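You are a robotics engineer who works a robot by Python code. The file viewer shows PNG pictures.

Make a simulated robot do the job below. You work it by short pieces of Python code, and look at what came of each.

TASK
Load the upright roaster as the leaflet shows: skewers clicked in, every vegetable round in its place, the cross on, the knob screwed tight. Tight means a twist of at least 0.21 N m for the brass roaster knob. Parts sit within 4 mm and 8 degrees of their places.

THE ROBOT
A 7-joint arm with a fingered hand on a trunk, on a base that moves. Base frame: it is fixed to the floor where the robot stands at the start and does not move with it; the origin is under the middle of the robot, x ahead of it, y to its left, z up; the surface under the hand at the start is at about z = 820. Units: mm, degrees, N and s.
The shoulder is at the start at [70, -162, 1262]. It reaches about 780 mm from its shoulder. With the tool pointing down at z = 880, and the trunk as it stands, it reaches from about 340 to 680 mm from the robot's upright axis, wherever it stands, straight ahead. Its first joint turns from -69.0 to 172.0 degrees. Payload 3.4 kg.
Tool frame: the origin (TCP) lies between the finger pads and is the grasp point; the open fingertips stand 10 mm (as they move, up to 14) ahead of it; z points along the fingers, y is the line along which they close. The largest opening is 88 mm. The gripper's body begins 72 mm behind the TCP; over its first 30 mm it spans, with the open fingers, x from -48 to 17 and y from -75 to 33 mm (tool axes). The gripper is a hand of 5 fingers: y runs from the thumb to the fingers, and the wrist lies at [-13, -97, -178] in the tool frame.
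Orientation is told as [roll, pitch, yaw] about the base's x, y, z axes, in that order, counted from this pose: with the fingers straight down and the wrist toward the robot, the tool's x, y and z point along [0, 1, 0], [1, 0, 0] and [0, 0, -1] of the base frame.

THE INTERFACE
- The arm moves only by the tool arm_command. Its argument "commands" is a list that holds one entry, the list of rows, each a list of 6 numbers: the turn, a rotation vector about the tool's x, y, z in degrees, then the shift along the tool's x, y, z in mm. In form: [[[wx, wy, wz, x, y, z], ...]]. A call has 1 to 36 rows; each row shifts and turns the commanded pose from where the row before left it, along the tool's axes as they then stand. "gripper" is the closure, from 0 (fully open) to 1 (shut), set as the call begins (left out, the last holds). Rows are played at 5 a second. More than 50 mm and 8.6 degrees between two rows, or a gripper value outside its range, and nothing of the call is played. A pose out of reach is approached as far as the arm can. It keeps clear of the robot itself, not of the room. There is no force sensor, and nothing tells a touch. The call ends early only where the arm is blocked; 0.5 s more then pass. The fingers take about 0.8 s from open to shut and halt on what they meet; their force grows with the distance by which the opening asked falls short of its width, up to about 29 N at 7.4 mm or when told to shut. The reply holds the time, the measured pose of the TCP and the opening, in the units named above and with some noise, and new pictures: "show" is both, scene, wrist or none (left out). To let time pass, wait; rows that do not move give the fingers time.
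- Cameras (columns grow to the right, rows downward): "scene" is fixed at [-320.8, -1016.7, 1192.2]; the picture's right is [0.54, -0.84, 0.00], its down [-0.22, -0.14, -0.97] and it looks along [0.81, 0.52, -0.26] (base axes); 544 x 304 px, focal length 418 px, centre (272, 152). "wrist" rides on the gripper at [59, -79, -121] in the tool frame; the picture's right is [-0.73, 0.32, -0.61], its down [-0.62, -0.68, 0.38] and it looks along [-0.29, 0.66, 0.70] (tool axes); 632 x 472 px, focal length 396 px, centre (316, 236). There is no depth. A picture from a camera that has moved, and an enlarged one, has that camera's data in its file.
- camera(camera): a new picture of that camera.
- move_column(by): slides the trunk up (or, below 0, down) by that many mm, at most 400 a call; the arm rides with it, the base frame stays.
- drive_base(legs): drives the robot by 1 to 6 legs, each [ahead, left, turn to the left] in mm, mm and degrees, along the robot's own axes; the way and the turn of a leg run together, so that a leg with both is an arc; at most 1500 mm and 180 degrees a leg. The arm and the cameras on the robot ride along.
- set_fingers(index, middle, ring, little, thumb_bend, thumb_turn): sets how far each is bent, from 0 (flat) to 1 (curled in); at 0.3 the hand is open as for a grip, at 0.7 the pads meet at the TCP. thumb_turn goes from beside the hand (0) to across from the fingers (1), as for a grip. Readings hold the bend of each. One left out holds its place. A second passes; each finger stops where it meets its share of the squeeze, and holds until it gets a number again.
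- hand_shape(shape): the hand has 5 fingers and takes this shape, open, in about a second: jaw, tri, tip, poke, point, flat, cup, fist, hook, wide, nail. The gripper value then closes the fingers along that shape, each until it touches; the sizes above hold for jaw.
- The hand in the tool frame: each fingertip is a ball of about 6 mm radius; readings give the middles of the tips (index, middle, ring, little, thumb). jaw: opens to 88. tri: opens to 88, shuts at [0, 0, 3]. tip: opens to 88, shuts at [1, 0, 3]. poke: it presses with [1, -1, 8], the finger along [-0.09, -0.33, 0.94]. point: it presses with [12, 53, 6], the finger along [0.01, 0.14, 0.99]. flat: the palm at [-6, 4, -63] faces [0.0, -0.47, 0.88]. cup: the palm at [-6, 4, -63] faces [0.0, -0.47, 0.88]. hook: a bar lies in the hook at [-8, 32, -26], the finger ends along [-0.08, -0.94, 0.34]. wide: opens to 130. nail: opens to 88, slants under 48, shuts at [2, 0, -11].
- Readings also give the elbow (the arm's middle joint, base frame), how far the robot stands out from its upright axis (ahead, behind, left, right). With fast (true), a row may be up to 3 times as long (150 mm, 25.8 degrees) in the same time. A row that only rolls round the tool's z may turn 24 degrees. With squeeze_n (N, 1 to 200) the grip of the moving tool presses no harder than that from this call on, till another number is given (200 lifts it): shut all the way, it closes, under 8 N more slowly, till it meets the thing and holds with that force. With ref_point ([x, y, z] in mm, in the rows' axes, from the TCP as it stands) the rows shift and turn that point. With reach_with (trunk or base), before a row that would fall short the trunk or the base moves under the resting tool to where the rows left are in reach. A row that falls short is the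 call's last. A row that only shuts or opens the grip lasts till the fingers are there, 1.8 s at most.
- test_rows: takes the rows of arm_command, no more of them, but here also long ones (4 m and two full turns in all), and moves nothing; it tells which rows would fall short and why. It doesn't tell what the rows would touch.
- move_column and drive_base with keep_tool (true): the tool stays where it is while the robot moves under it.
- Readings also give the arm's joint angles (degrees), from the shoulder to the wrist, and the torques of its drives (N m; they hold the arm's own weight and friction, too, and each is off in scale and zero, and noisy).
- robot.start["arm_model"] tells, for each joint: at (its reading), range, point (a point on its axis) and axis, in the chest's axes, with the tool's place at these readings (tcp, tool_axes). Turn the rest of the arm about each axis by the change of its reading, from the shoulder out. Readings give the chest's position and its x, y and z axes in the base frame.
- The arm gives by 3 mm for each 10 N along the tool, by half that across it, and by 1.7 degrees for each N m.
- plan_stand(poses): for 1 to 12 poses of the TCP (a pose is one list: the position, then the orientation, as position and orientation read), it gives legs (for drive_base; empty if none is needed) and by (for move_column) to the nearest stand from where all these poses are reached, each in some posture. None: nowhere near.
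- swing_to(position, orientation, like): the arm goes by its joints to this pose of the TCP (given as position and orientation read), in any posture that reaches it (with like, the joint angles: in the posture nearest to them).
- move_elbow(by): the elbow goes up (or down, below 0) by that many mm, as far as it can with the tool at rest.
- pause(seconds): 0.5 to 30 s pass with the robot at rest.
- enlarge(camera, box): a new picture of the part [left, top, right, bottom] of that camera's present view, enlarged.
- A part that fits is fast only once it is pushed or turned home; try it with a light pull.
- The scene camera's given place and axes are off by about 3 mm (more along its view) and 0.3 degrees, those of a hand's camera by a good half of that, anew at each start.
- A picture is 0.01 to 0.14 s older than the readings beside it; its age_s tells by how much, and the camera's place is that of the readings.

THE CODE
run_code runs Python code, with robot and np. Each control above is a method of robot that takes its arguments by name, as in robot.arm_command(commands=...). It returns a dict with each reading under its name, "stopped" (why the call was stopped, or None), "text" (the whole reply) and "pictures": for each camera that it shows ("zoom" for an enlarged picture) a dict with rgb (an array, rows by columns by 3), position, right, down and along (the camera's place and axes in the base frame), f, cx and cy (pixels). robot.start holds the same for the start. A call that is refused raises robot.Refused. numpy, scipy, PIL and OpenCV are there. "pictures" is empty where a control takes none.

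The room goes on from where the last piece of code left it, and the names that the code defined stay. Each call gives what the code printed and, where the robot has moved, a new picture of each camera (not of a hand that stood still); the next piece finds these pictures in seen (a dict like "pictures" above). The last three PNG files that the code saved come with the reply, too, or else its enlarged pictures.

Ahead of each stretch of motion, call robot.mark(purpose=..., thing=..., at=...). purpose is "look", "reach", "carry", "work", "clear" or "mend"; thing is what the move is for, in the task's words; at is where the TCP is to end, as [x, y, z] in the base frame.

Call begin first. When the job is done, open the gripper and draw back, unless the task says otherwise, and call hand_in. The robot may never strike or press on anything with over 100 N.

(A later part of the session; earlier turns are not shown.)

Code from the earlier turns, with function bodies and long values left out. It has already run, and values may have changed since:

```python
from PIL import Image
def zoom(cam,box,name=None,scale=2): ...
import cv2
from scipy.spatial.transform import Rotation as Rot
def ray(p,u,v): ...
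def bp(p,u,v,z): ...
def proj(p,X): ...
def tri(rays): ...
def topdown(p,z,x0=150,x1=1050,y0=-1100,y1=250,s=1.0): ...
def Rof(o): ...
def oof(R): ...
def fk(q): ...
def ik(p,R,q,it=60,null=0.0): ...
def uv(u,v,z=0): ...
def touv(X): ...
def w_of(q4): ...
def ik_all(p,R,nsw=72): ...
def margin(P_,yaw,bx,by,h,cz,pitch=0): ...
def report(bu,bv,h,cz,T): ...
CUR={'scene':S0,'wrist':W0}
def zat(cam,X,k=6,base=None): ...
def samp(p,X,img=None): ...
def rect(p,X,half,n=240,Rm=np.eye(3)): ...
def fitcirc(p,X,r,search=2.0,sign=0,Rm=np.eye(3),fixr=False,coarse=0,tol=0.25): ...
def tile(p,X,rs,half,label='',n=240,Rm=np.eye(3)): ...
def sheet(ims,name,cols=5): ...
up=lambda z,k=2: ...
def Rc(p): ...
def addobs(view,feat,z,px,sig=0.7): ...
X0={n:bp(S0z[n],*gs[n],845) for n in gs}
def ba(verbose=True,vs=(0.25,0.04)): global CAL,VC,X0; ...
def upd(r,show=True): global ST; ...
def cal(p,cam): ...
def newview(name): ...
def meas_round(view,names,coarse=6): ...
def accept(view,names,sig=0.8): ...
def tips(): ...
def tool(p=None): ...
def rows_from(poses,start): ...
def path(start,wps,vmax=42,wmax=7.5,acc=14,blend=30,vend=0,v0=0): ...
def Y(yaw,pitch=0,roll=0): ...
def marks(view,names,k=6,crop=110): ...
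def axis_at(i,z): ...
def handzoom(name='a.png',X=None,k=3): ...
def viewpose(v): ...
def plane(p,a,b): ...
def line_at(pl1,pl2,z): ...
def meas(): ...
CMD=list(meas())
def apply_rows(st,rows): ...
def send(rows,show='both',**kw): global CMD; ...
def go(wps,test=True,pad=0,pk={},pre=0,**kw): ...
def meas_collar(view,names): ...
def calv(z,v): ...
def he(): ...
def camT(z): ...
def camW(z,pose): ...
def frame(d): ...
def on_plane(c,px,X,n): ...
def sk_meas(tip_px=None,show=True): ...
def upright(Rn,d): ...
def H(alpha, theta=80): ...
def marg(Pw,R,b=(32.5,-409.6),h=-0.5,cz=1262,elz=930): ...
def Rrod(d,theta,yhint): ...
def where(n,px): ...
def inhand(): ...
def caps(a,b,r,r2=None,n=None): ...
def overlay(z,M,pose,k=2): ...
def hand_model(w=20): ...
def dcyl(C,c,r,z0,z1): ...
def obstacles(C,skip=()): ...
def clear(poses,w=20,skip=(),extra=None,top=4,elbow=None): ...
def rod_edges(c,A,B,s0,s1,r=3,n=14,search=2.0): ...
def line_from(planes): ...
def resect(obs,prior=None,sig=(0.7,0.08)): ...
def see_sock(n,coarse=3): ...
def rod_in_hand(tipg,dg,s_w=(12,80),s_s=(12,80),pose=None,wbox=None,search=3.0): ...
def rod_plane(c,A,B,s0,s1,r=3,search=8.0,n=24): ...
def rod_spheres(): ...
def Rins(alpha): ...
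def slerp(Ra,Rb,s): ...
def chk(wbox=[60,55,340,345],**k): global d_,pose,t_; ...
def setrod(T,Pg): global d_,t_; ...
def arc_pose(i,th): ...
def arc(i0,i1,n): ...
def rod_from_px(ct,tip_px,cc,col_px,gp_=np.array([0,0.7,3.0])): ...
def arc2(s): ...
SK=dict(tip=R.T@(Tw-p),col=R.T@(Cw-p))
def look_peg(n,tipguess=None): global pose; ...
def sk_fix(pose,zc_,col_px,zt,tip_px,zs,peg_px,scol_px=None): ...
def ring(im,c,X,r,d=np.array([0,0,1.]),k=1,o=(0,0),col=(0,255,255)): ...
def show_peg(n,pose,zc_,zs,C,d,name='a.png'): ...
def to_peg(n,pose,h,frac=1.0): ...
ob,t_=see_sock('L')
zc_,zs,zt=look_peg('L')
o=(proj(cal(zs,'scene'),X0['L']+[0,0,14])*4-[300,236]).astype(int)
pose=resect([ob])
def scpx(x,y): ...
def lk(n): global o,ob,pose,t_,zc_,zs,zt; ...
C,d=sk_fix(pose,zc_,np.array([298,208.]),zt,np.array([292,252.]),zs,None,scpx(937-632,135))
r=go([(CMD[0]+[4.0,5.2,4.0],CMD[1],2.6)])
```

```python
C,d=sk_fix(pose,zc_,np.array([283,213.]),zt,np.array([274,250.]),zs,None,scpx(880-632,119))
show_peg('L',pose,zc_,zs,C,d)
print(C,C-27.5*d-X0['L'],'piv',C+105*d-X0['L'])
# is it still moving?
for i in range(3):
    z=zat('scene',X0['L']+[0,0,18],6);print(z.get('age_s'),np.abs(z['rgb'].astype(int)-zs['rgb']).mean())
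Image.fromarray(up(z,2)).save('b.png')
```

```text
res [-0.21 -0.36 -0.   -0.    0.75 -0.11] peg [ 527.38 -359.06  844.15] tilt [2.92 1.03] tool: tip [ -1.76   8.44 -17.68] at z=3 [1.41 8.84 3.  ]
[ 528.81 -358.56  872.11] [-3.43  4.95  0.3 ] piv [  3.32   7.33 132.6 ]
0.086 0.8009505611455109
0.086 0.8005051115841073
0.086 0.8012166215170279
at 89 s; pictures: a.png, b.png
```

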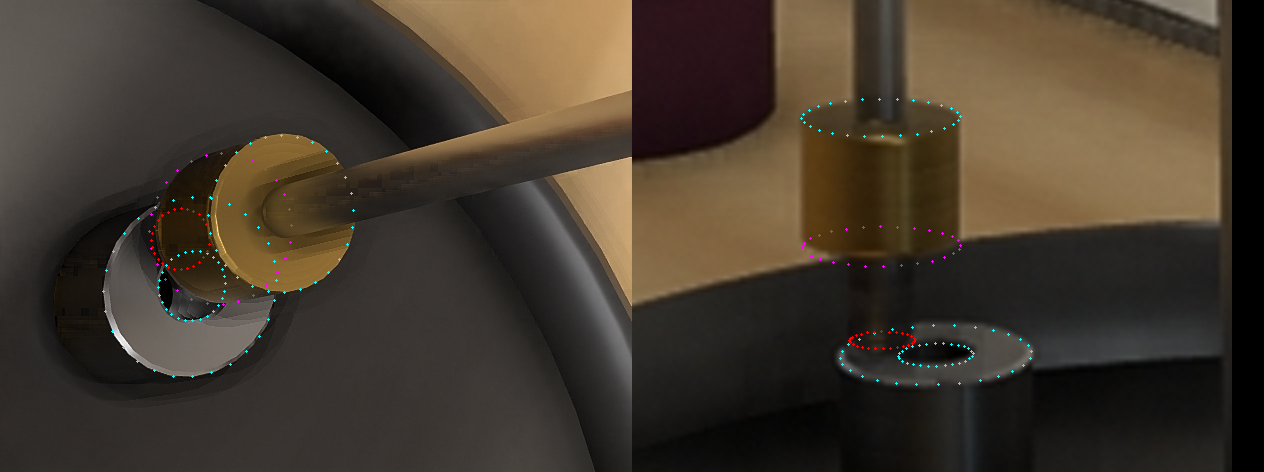

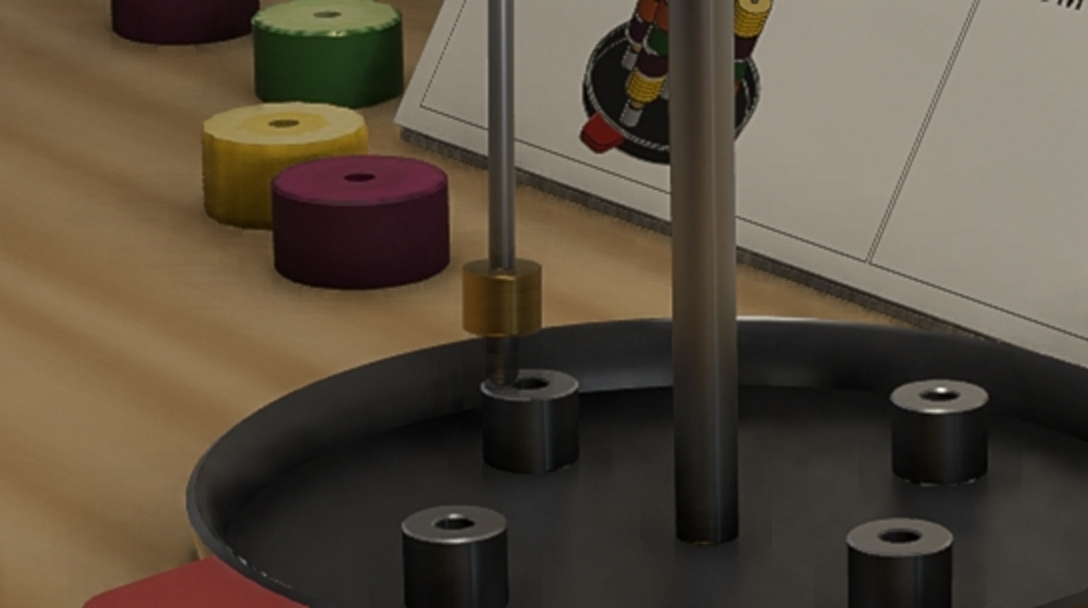

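```python
Rt=pose[1];dd=Rt[:,0]*-5.1+Rt[:,1]*-9.0;dd[2]=0;print(dd)
r=go([(CMD[0]+dd*0.75+[0,0,0.5],CMD[1],4),(CMD[0]+dd+[0,0,3.0],CMD[1],1.8)])
print(r['fingertips']);lk('L')
```

```text
[  0.95 -10.24   0.  ]
t 90.5 n 4 at [ 532.42 -375.33  980.94] [-6.55  3.15 65.74] err [-0.19  0.53 -1.01  0.08  0.16  0.07] w 0.1 stop None q [57.8, 22.8, -65.7, 97.4, 56.6, -68.9, -3.5] cz 1266.9
[[6.7, 0.3, 2.7], [-8.3, 3.0, 2.4], [-20.8, -5.8, -51.9], [-31.5, -5.1, -56.1], [0.2, -3.2, 1.2]]
resect [-0.53 -0.25 -0.24 -0.01  0.02  0.  ] res [-0.21  0.05]
at 91 s; pictures: scene, wrist, a.png, b.png
```

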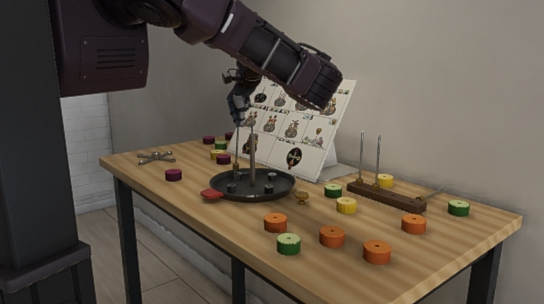

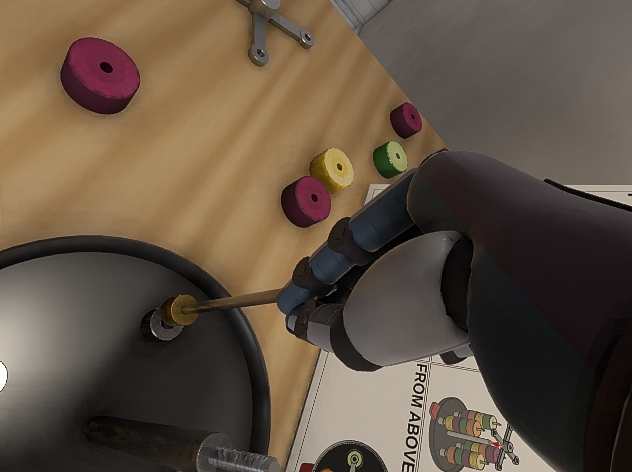

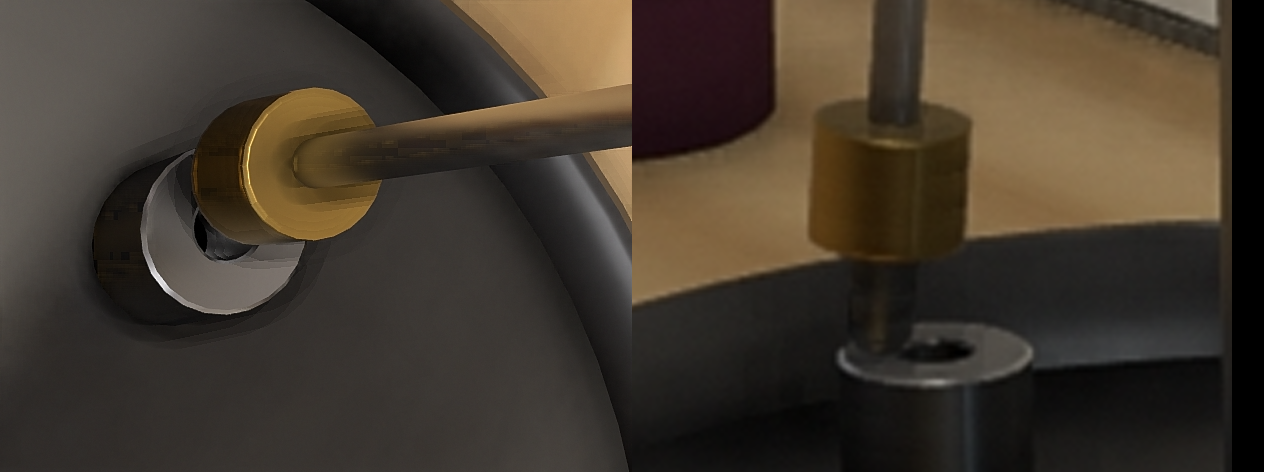

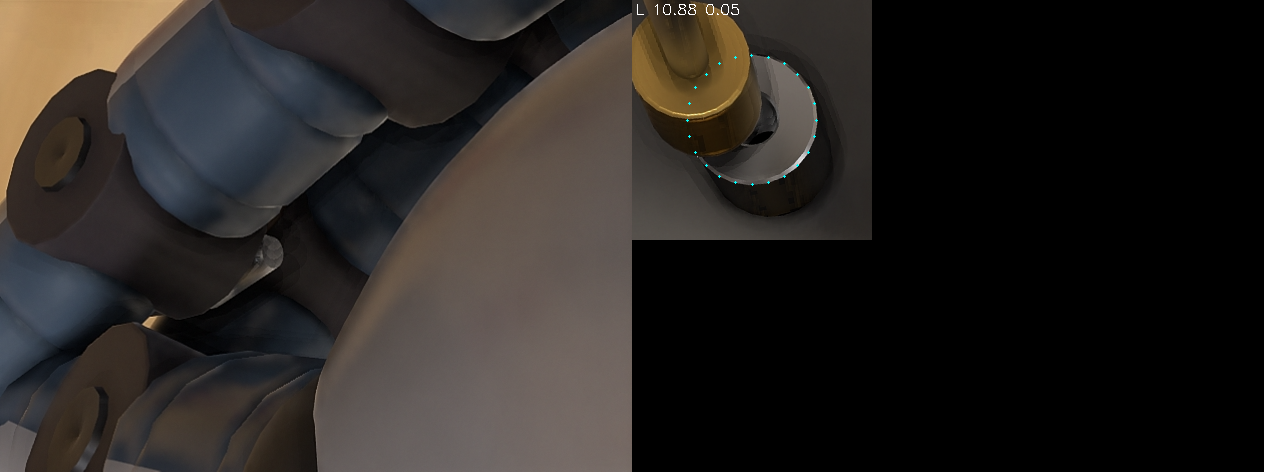

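```python
C,d=sk_fix(pose,zc_,np.array([313,164.]),zt,np.array([272,253.]),zs,None,scpx(892-632,120))
print(C,C-27.5*d-X0['L'],'piv',C+115*d-X0['L'],SK['d'])
Rt=pose[1];pv=C+118*d
for dy in(-0.02,-0.05,-0.07):
    dt=np.array([-0.153,dy,-1]);dt/=np.linalg.norm(dt);dw=Rt@dt
    e=pv-dw*(145-14)-X0['L'];print(dy,e[:2],(Rt.T@np.r_[e[:2],0])[:2])
```

```text
res [-0.19 -0.36 -0.    0.    0.71 -0.08] peg [ 527.52 -358.4   844.25] tilt [ 3.18 -3.35] tool: tip [ -1.7    8.55 -13.45] at z=3 [1.45 9.99 3.  ]
[ 529.08 -360.04  872.16] [-3.29  5.57  0.39] piv [  4.62  -2.76 142.42] [-0.19 -0.09 -0.98]
-0.02 [-1.62 -5.14] [-0.59 -5.35]
-0.05 [-0.03 -1.61] [-0.62 -1.47]
-0.07 [1.04 0.74] [-0.65  1.1 ]
at 91 s; pictures: none, as the robot has not moved
```

```python
dn=np.array([-0.6,0.6,-15]);P0=CMD[0].copy()
rows=rows_from([(P0+dn*k,CMD[1]) for k in(0.2,0.5,0.8,1,1)]+[(P0+dn+[0,0,z],CMD[1]) for z in(1.3,2.6,3.9)],CMD)
r=send(rows)
print(r['fingertips']);lk('L')
```

```text
t 92.5 n 8 at [ 531.11 -374.93  970.31] [-6.52  3.23 65.79] err [-0.9   0.34 -0.54  0.02  0.21  0.12] w 0.1 stop None q [56.7, 22.6, -66.1, 96.6, 55.7, -67.7, -4.0] cz 1266.9
[[6.7, 0.3, 2.7], [-8.3, 3.0, 2.4], [-20.8, -5.8, -51.9], [-31.5, -5.1, -56.1], [0.2, -3.2, 1.2]]
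resect [ 0.36 -0.22  0.1  -0.01 -0.01 -0.  ] res [0.12 0.11]
at 93 s; pictures: scene, wrist, a.png, b.png
```

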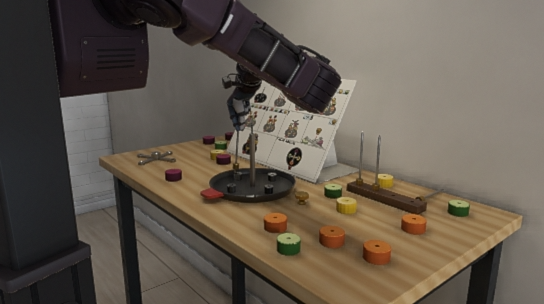

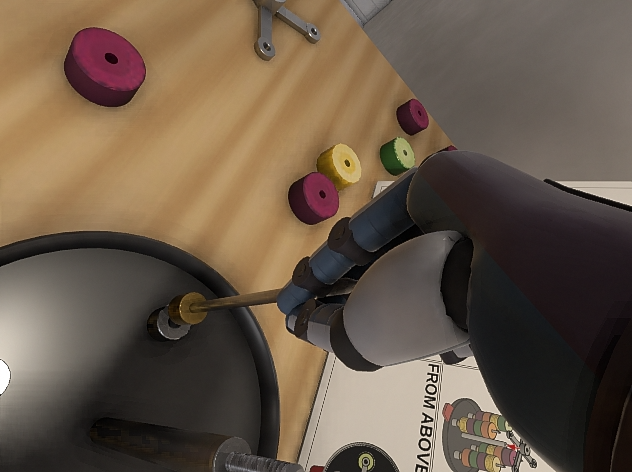

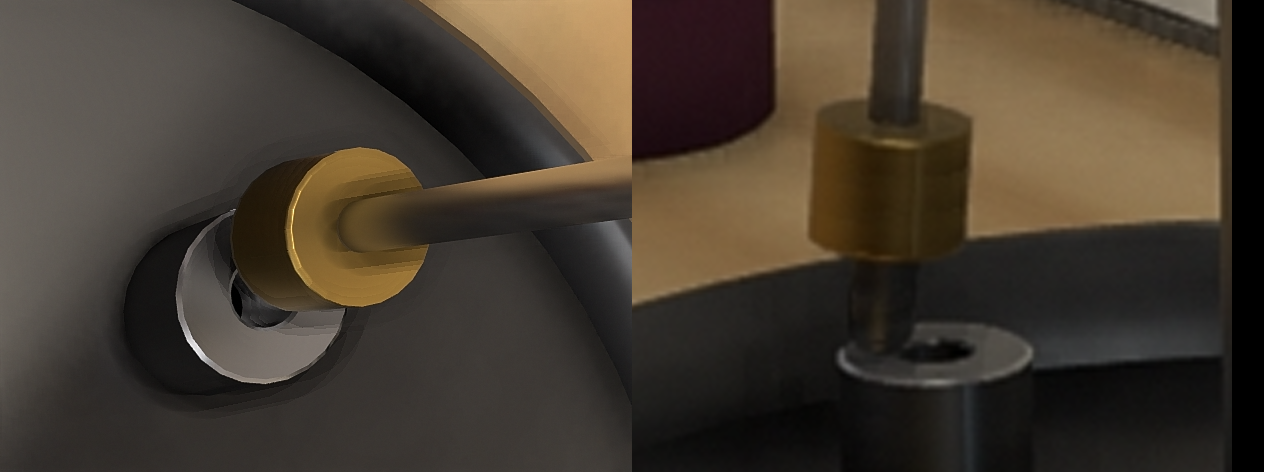

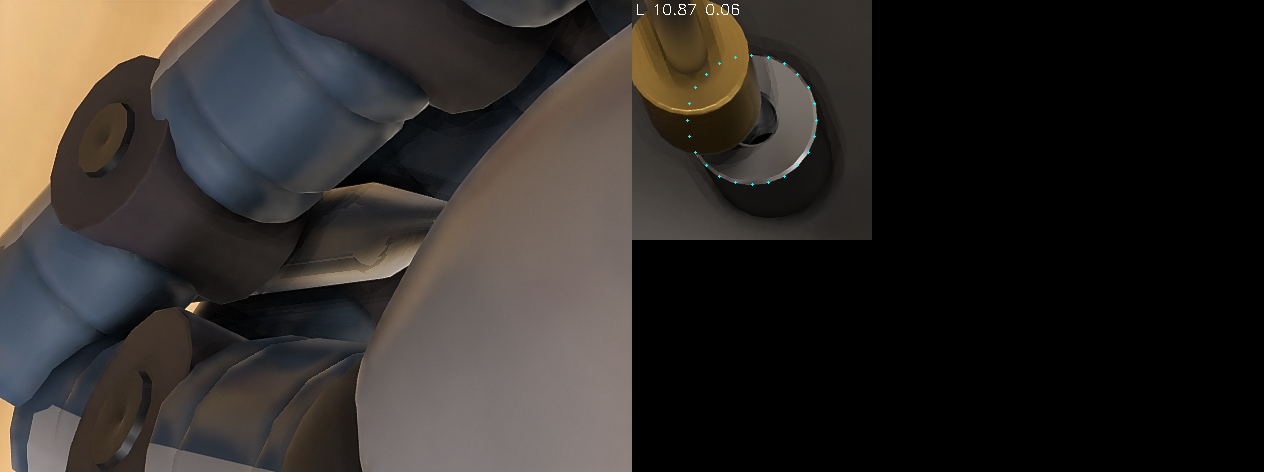

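```python
C,d=sk_fix(pose,zc_,np.array([360,227.]),zt,np.array([450,222.]),zs,None,scpx(892-632,120))
peg=C-27.5*d;print(peg-X0['L'],SK['d'])
p,Rt=pose
pv_t=SK['tip']-SK['d']*(SK['tip'][2]+5)/SK['d'][2]
u=(X0['L']-peg);u[2]=0;u/=np.linalg.norm(u)
Lp=np.linalg.norm(p+Rt@pv_t-peg);ph=np.radians(10.5)
dn=np.sin(ph)*u+np.cos(ph)*np.array([0,0,1]);pvw=peg+(Lp-2)*dn
dt=Rt.T@dn;print(Lp,dt)
ang=np.arcsin(dt[0])-np.arcsin(-0.165)
for s in(1,-1):
    R2=Rt@Rot.from_rotvec([0,s*ang,0]).as_matrix()
    if abs((R2.T@dn)[0]+0.165)<0.02:break
print(R2.T@dn,oof(R2));p2=pvw-R2@pv_t;print(p2)
print(clear([(p2,R2)],0))
```

```text
res [-0.27 -0.49 -0.   -0.    1.   -0.12] peg [ 527.55 -358.29  844.2 ] tilt [ 3.67 -3.4 ] tool: tip [ -4.61   8.26 -23.35] at z=3 [ 0.66 10.53  3.  ]
[-3.26  5.68  0.34] [-0.2  -0.08 -0.98]
130.72294550232888 [-0.26 -0.16 -0.95]
[-0.17 -0.16 -0.97] [-1.1   3.23 65.78]
[ 534.34 -387.53  966.81]
[('post', (14.4, 0, (1, -19, -36))), ('sockL', (113.1, 0, (7, 6, 3))), ('sockB', (126.7, 0, (-7, 6, 3))), ('rim', (128.0, 0, (-7, 6, 3)))]
at 93 s; pictures: none, as the robot has not moved
```

```python
Pc=CMD[0]+(p2-p);Rc_=R2@Rt.T@CMD[1];P0,R0c=CMD[0].copy(),CMD[1].copy()
ps=[(P0+(Pc-P0)*k,slerp(R0c,Rc_,k)) for k in(0.25,0.6,0.88,1)]+[(Pc+dn*z,Rc_) for z in(1.5,3.2,5)]
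r=send(rows_from(ps,CMD))
print(r['fingertips']);lk('L')
```

```text
t 94.4 n 7 at [ 534.87 -388.76  972.07] [-1.11  2.89 65.59] err [-0.46 -0.32 -0.09  0.33  0.05 -0.07] w 0.1 stop None q [56.7, 24.2, -63.8, 93.4, 63.3, -67.5, -7.8] cz 1266.9
[[6.7, 0.3, 2.7], [-8.3, 3.0, 2.4], [-20.8, -5.8, -51.9], [-31.5, -5.1, -56.1], [0.2, -3.2, 1.2]]
resect [-1.14 -0.2  -0.36 -0.01  0.03  0.01] res [-0.37  0.02]
at 95 s; pictures: scene, wrist, a.png, b.png
```

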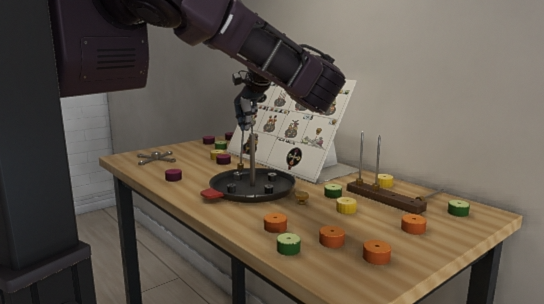

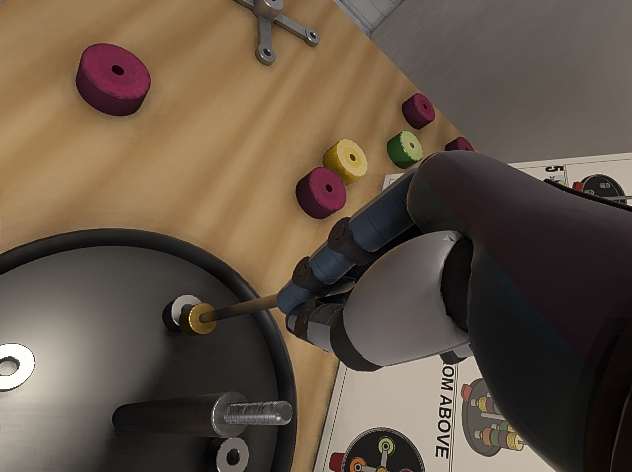

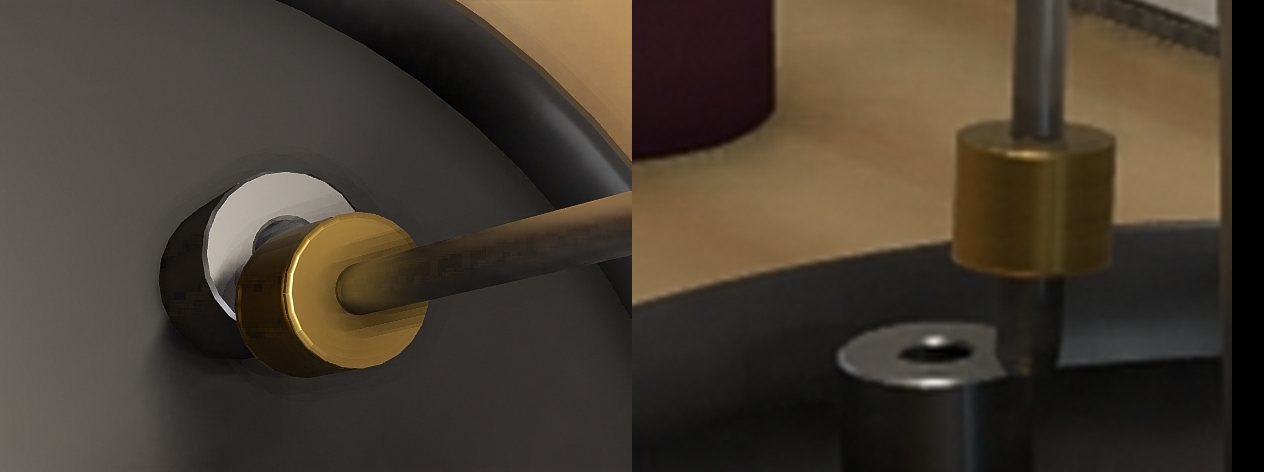

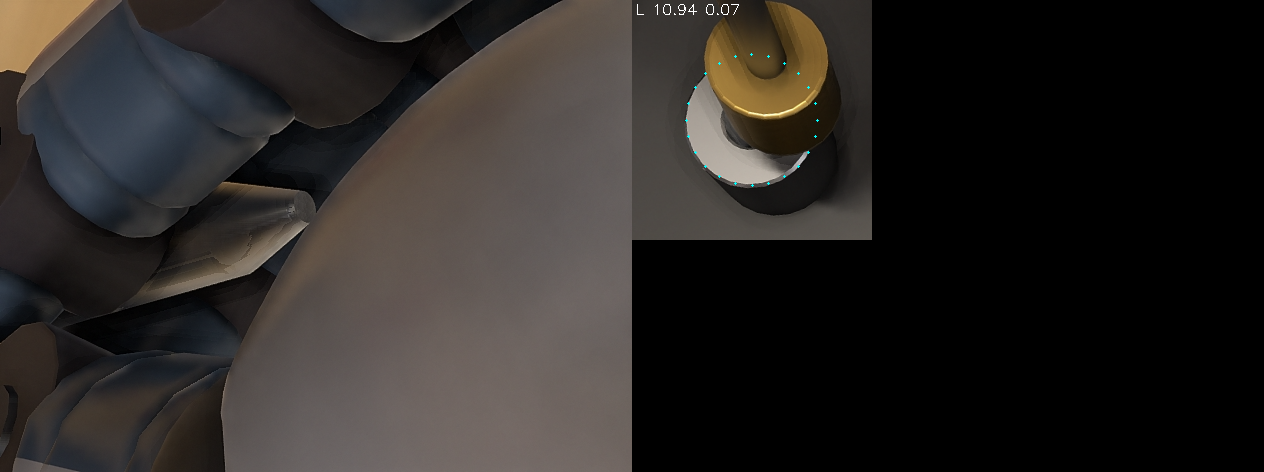

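```python
C,d=sk_fix(pose,zc_,np.array([359,291.]),zt,np.array([302,207.]),zs,None,scpx(1036-632,139))
peg=C-27.5*d;print(peg-X0['L'],SK['d'],'piv',C+105*d-X0['L'])
show_peg('L',pose,zc_,zs,C,d)
```

```text
res [ 2.55  4.63  0.    0.   -9.37  0.5 ] peg [ 528.84 -373.52  843.68] tilt [ 4.99 -2.31] tool: tip [ -3.97  10.85 -21.79] at z=3 [-1.1  12.12  3.  ]
[-1.96 -9.53 -0.18] [-0.11 -0.05 -0.99] piv [  9.58 -14.87 131.71]
at 95 s; pictures: a.png
```

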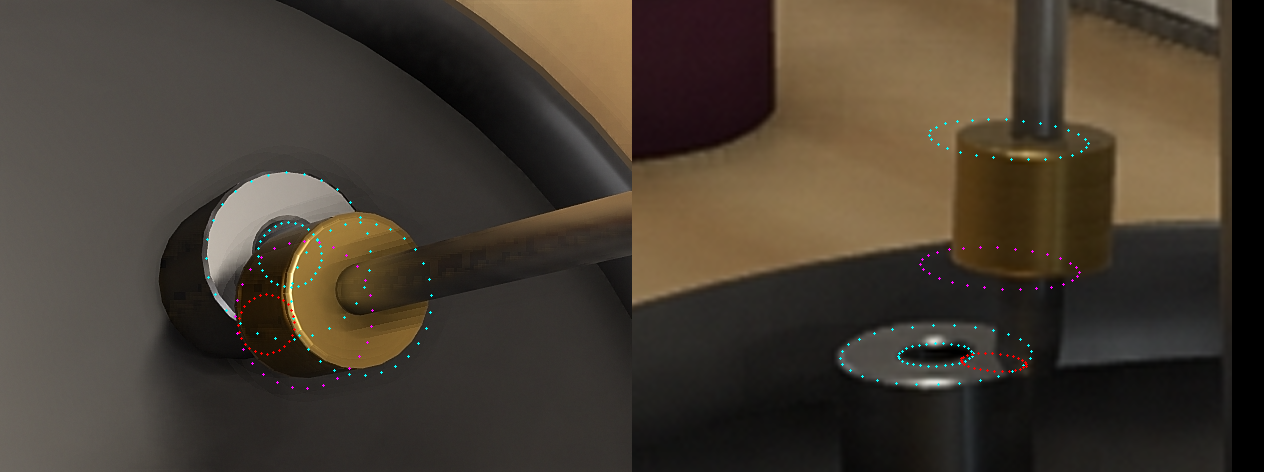

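```python
CUR['wrist']=robot.camera(camera='wrist')['pictures']['wrist'];CUR['scene']=robot.camera(camera='scene')['pictures']['scene']
lk('L');print(zc_.get('age_s'),zs.get('age_s'))
```

```text
resect [-0.91 -0.34 -0.35 -0.01  0.02  0.  ] res [-0.33  0.08]
0.098 0.083
at 98 s; pictures: a.png, b.png
```

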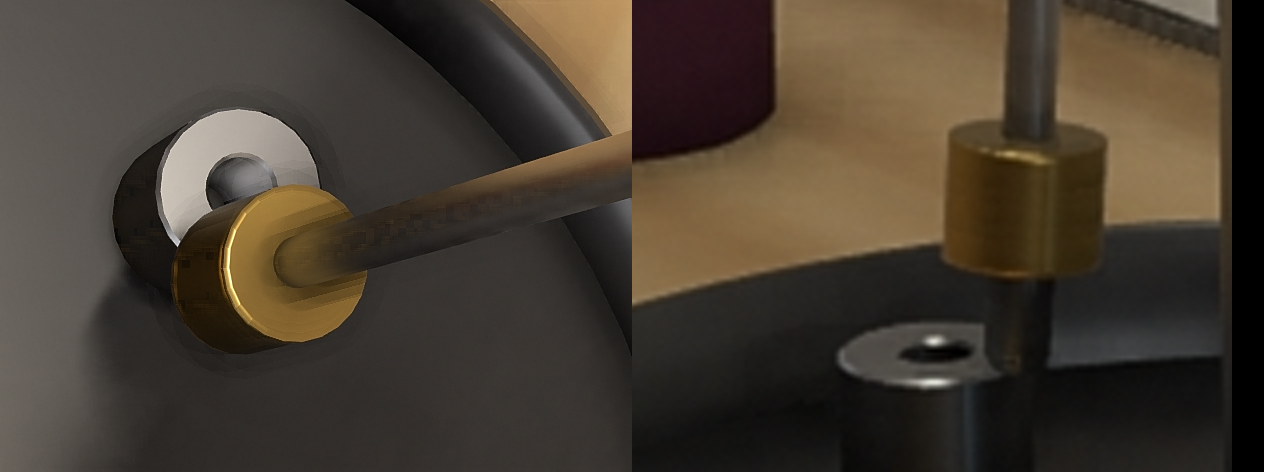

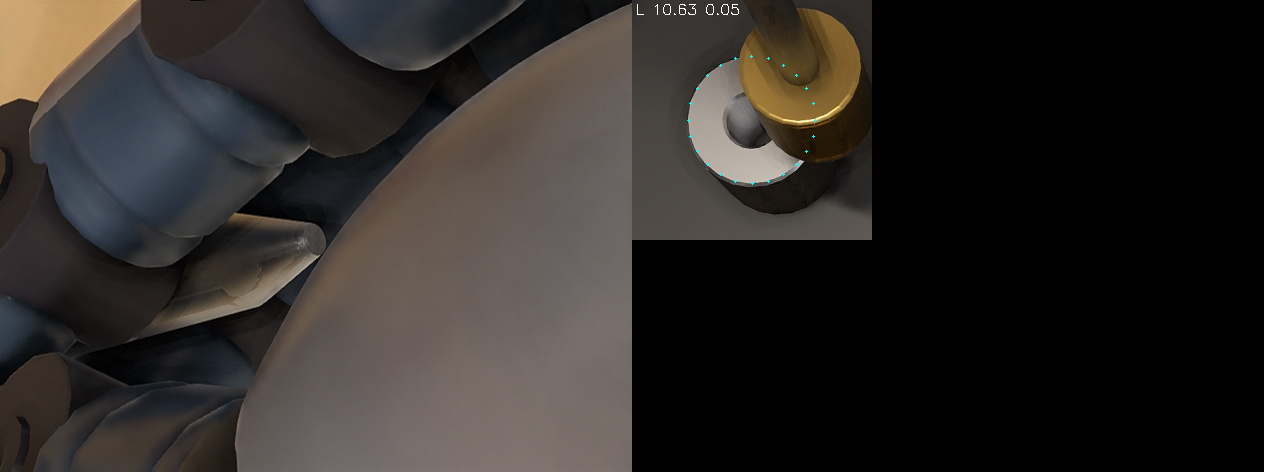

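```python
C,d=sk_fix(pose,zc_,np.array([297,263.]),zt,np.array([313,240.]),zs,None,scpx(1028-632,140))
peg=C-27.5*d;print(peg-X0['L'],SK['d'],'piv',C+105*d-X0['L'])
show_peg('L',pose,zc_,zs,C,d)
```

```text
res [-0.01 -0.02 -0.    0.    0.03 -0.  ] peg [ 526.72 -378.23  844.89] tilt [ 5.3  -0.94] tool: tip [ -2.99   9.3  -23.03] at z=3 [-0.11 10.02  3.  ]
[ -4.07 -14.24   1.03] [-0.11 -0.03 -0.99] piv [  8.18 -16.41 132.95]
at 98 s; pictures: a.png
```

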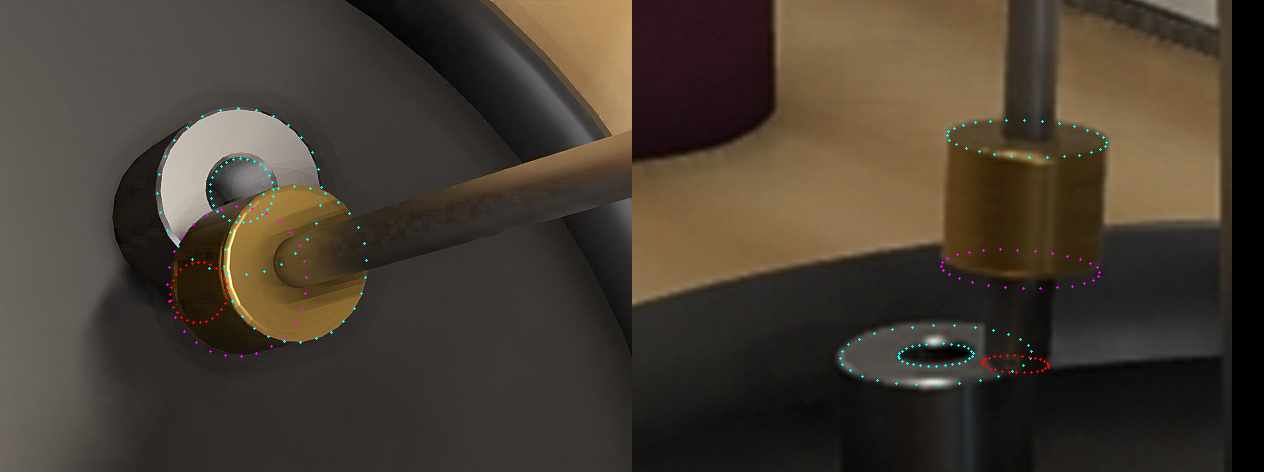

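```python
p,Rt=pose;ty=Rt[:,1].copy();ty[2]=0;ty/=np.linalg.norm(ty)
sw=(d@ty)*132;print('swing left',sw)
dP=X0['L']+[0,0,2.5]-(peg+ty*sw*0.6);print(dP)
P0=CMD[0].copy();n=7
ps=[(P0+dP*np.array([s,s,min(1,i/2)]),CMD[1]) for i in range(1,n+1) for s in[(1-np.cos(np.pi*i/n))/2]]
r=send(rows_from(ps,CMD))
lk('L')
```

```text
swing left 3.0662790867245104
[ 3.31 12.56  1.47]
t 99.9 n 7 at [ 538.55 -375.56  973.77] [-1.08  2.9  65.59] err [-0.09  0.31  0.14  0.34  0.08 -0.07] w 0.1 stop None q [57.5, 21.8, -64.1, 91.4, 62.7, -67.7, -7.4] cz 1266.9
resect [-0.75  0.01 -0.21 -0.    0.02  0.  ] res [-0.25 -0.05]
at 101 s; pictures: scene, wrist, a.png, b.png
```

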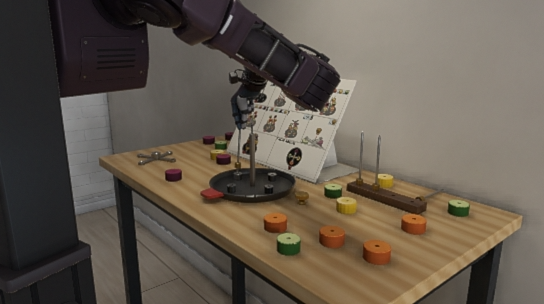

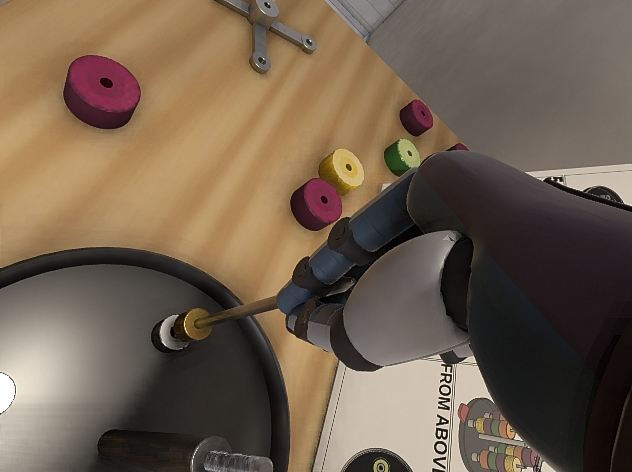

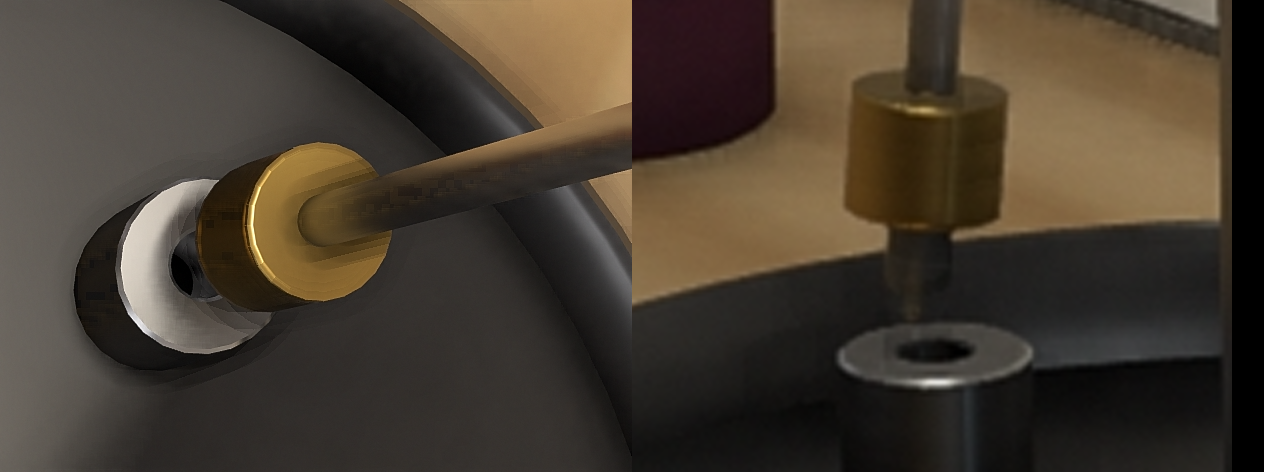

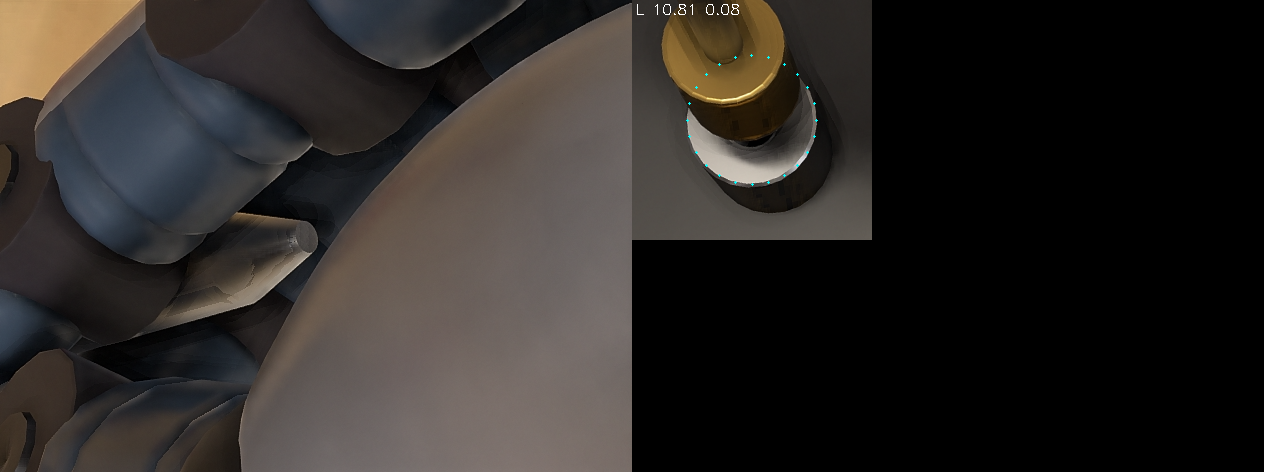

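```python
def brass(z):
    im=z['rgb'].astype(float);r_,g_,b_=im[...,0],im[...,1],im[...,2]
    m=((r_-b_)/(r_+b_+1)>0.5)&(r_>110)
    n,lab,st,ce=cv2.connectedComponentsWithStats(m.astype(np.uint8));j=1+st[1:,4].argmax();return ce[j].round(1),st[j,4]
p,R=meas()
print(brass(zc_))
for i in range(8):
    z=zat('wrist',p+R@SK['col'],5,camW(CUR['wrist'],(p,R)));print(brass(z),z.get('age_s'))
CUR['wrist']=robot.camera(camera='wrist')['pictures']['wrist'];lk('L')
```

```text
(array([265.5, 260.7]), np.int32(43))
(array([253.7, 279. ]), np.int32(45)) 0.091
(array([255.3, 281.9]), np.int32(35)) 0.091
(array([253.9, 279.2]), np.int32(50)) 0.091
(array([253.8, 279. ]), np.int32(47)) 0.091
(array([253.8, 279.2]), np.int32(46)) 0.091
(array([253.6, 278.9]), np.int32(42)) 0.091
(array([247.6, 213.3]), np.int32(37)) 0.091
(array([249. , 210.7]), np.int32(47)) 0.091
resect [-0.83 -0.08 -0.24 -0.    0.02  0.  ] res [-0.28 -0.02]
at 103 s; pictures: a.png, b.png
```

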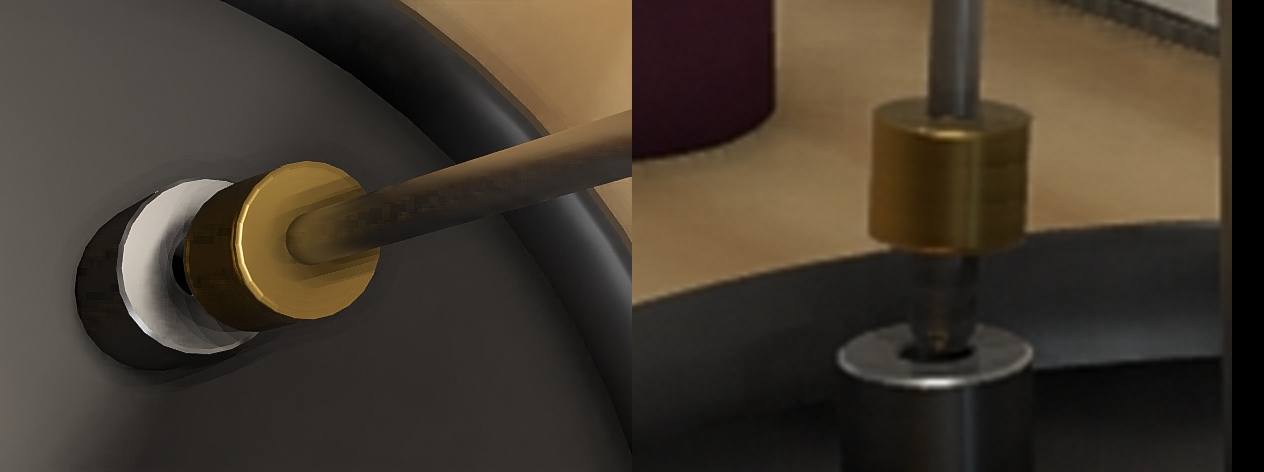

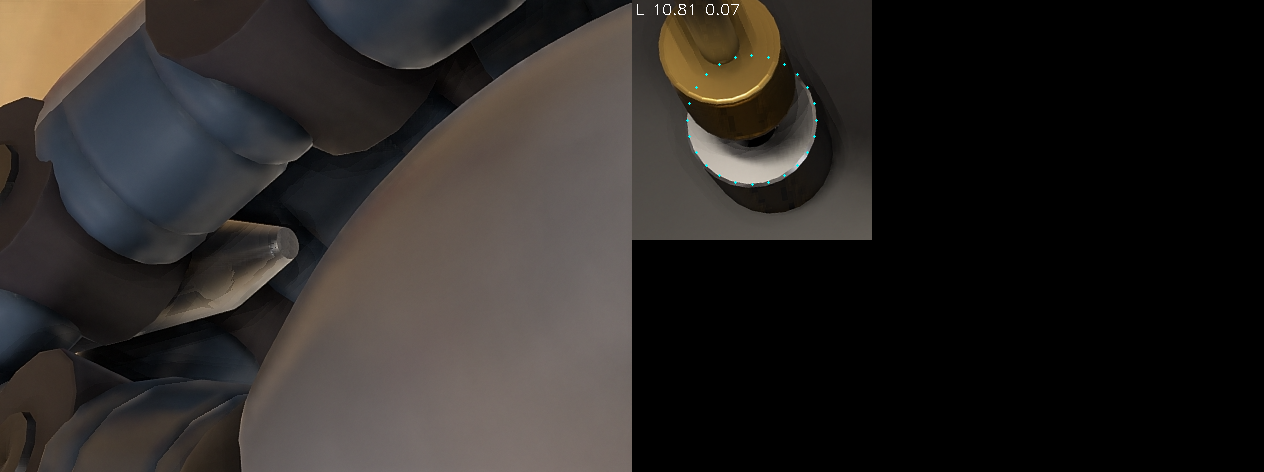

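```python
C,d=sk_fix(pose,zc_,np.array([308,241.]),zt,np.array([287,243.]),zs,None,scpx(952-632,117))
peg=C-27.5*d;print(peg-X0['L'],SK['d'],'piv',C+105*d-X0['L'])
show_peg('L',pose,zc_,zs,C,d)
z=zat('wrist',p+R@SK['col'],5,camW(CUR['wrist'],(p,R)));z2=zat('wrist',X0['L'],5,cal(CUR['wrist'],'wrist'))
sheet([z['rgb'],z2['rgb']],'b.png')
```

```text
res [-0.01 -0.02 -0.   -0.    0.05 -0.  ] peg [ 530.39 -364.94  844.48] tilt [ 5.19 -0.81] tool: tip [ -2.53   9.34 -20.82] at z=3 [0.03 9.96 3.  ]
[-0.4  -0.94  0.62] [-0.11 -0.03 -0.99] piv [ 11.59  -2.81 132.57]
at 103 s; pictures: a.png, b.png
```

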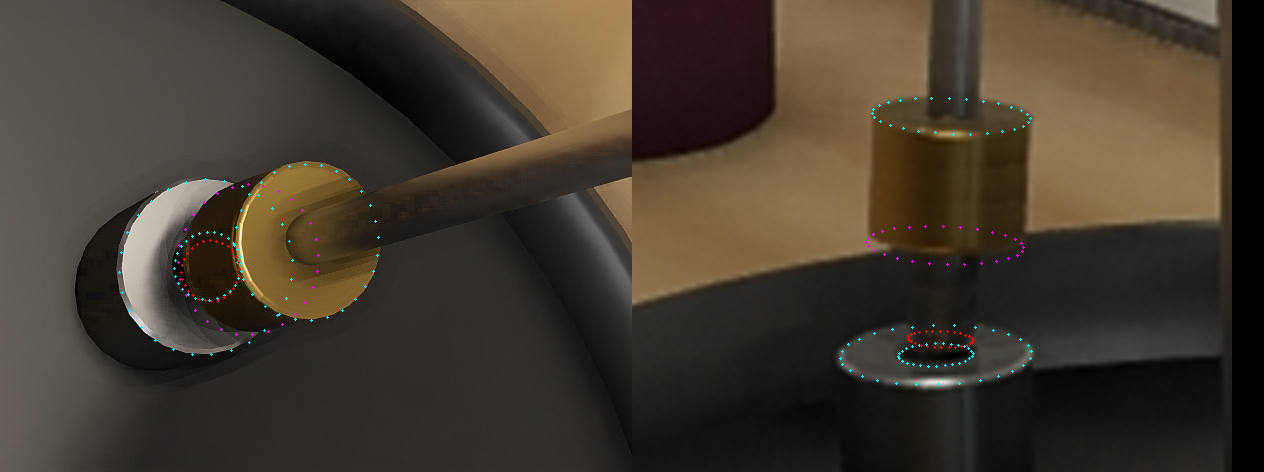

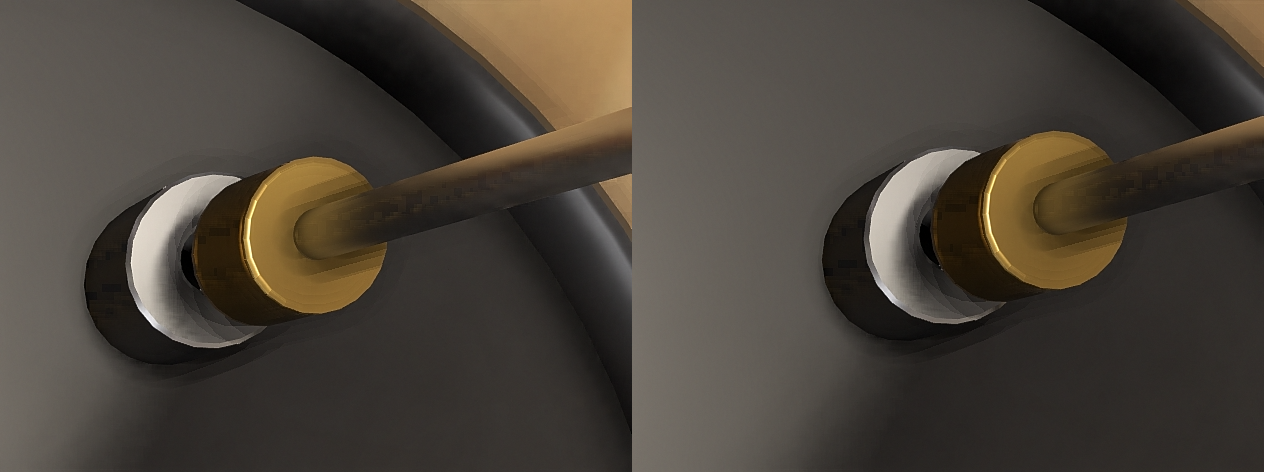

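```python
robot.mark(purpose='carry',thing='skewer',at=[527,-373,957])
P0=CMD[0].copy()
offs=[(0,0,-1.5),(-0.3,0,-4),(-2,0.5,-6.5),(-5,1.3,-9),(-8.5,2.1,-12),(-11,2.7,-15),(-11.6,2.8,-17)]
r=send(rows_from([(P0+np.array(a),CMD[1]) for a in offs],CMD))
lk('L')
```

```text
t 104.5 n 7 at [ 527.35 -373.38  956.28] [-1.17  2.9  65.57] err [ 0.3  -0.31 -0.35  0.3  -0.01 -0.09] w 0.1 stop None q [55.1, 22.2, -65.0, 92.9, 60.5, -66.3, -6.3] cz 1266.9
resect [-0.21  0.14 -0.05  0.    0.01  0.  ] res [-0.07 -0.06]
at 105 s; pictures: scene, wrist, a.png, b.png
```

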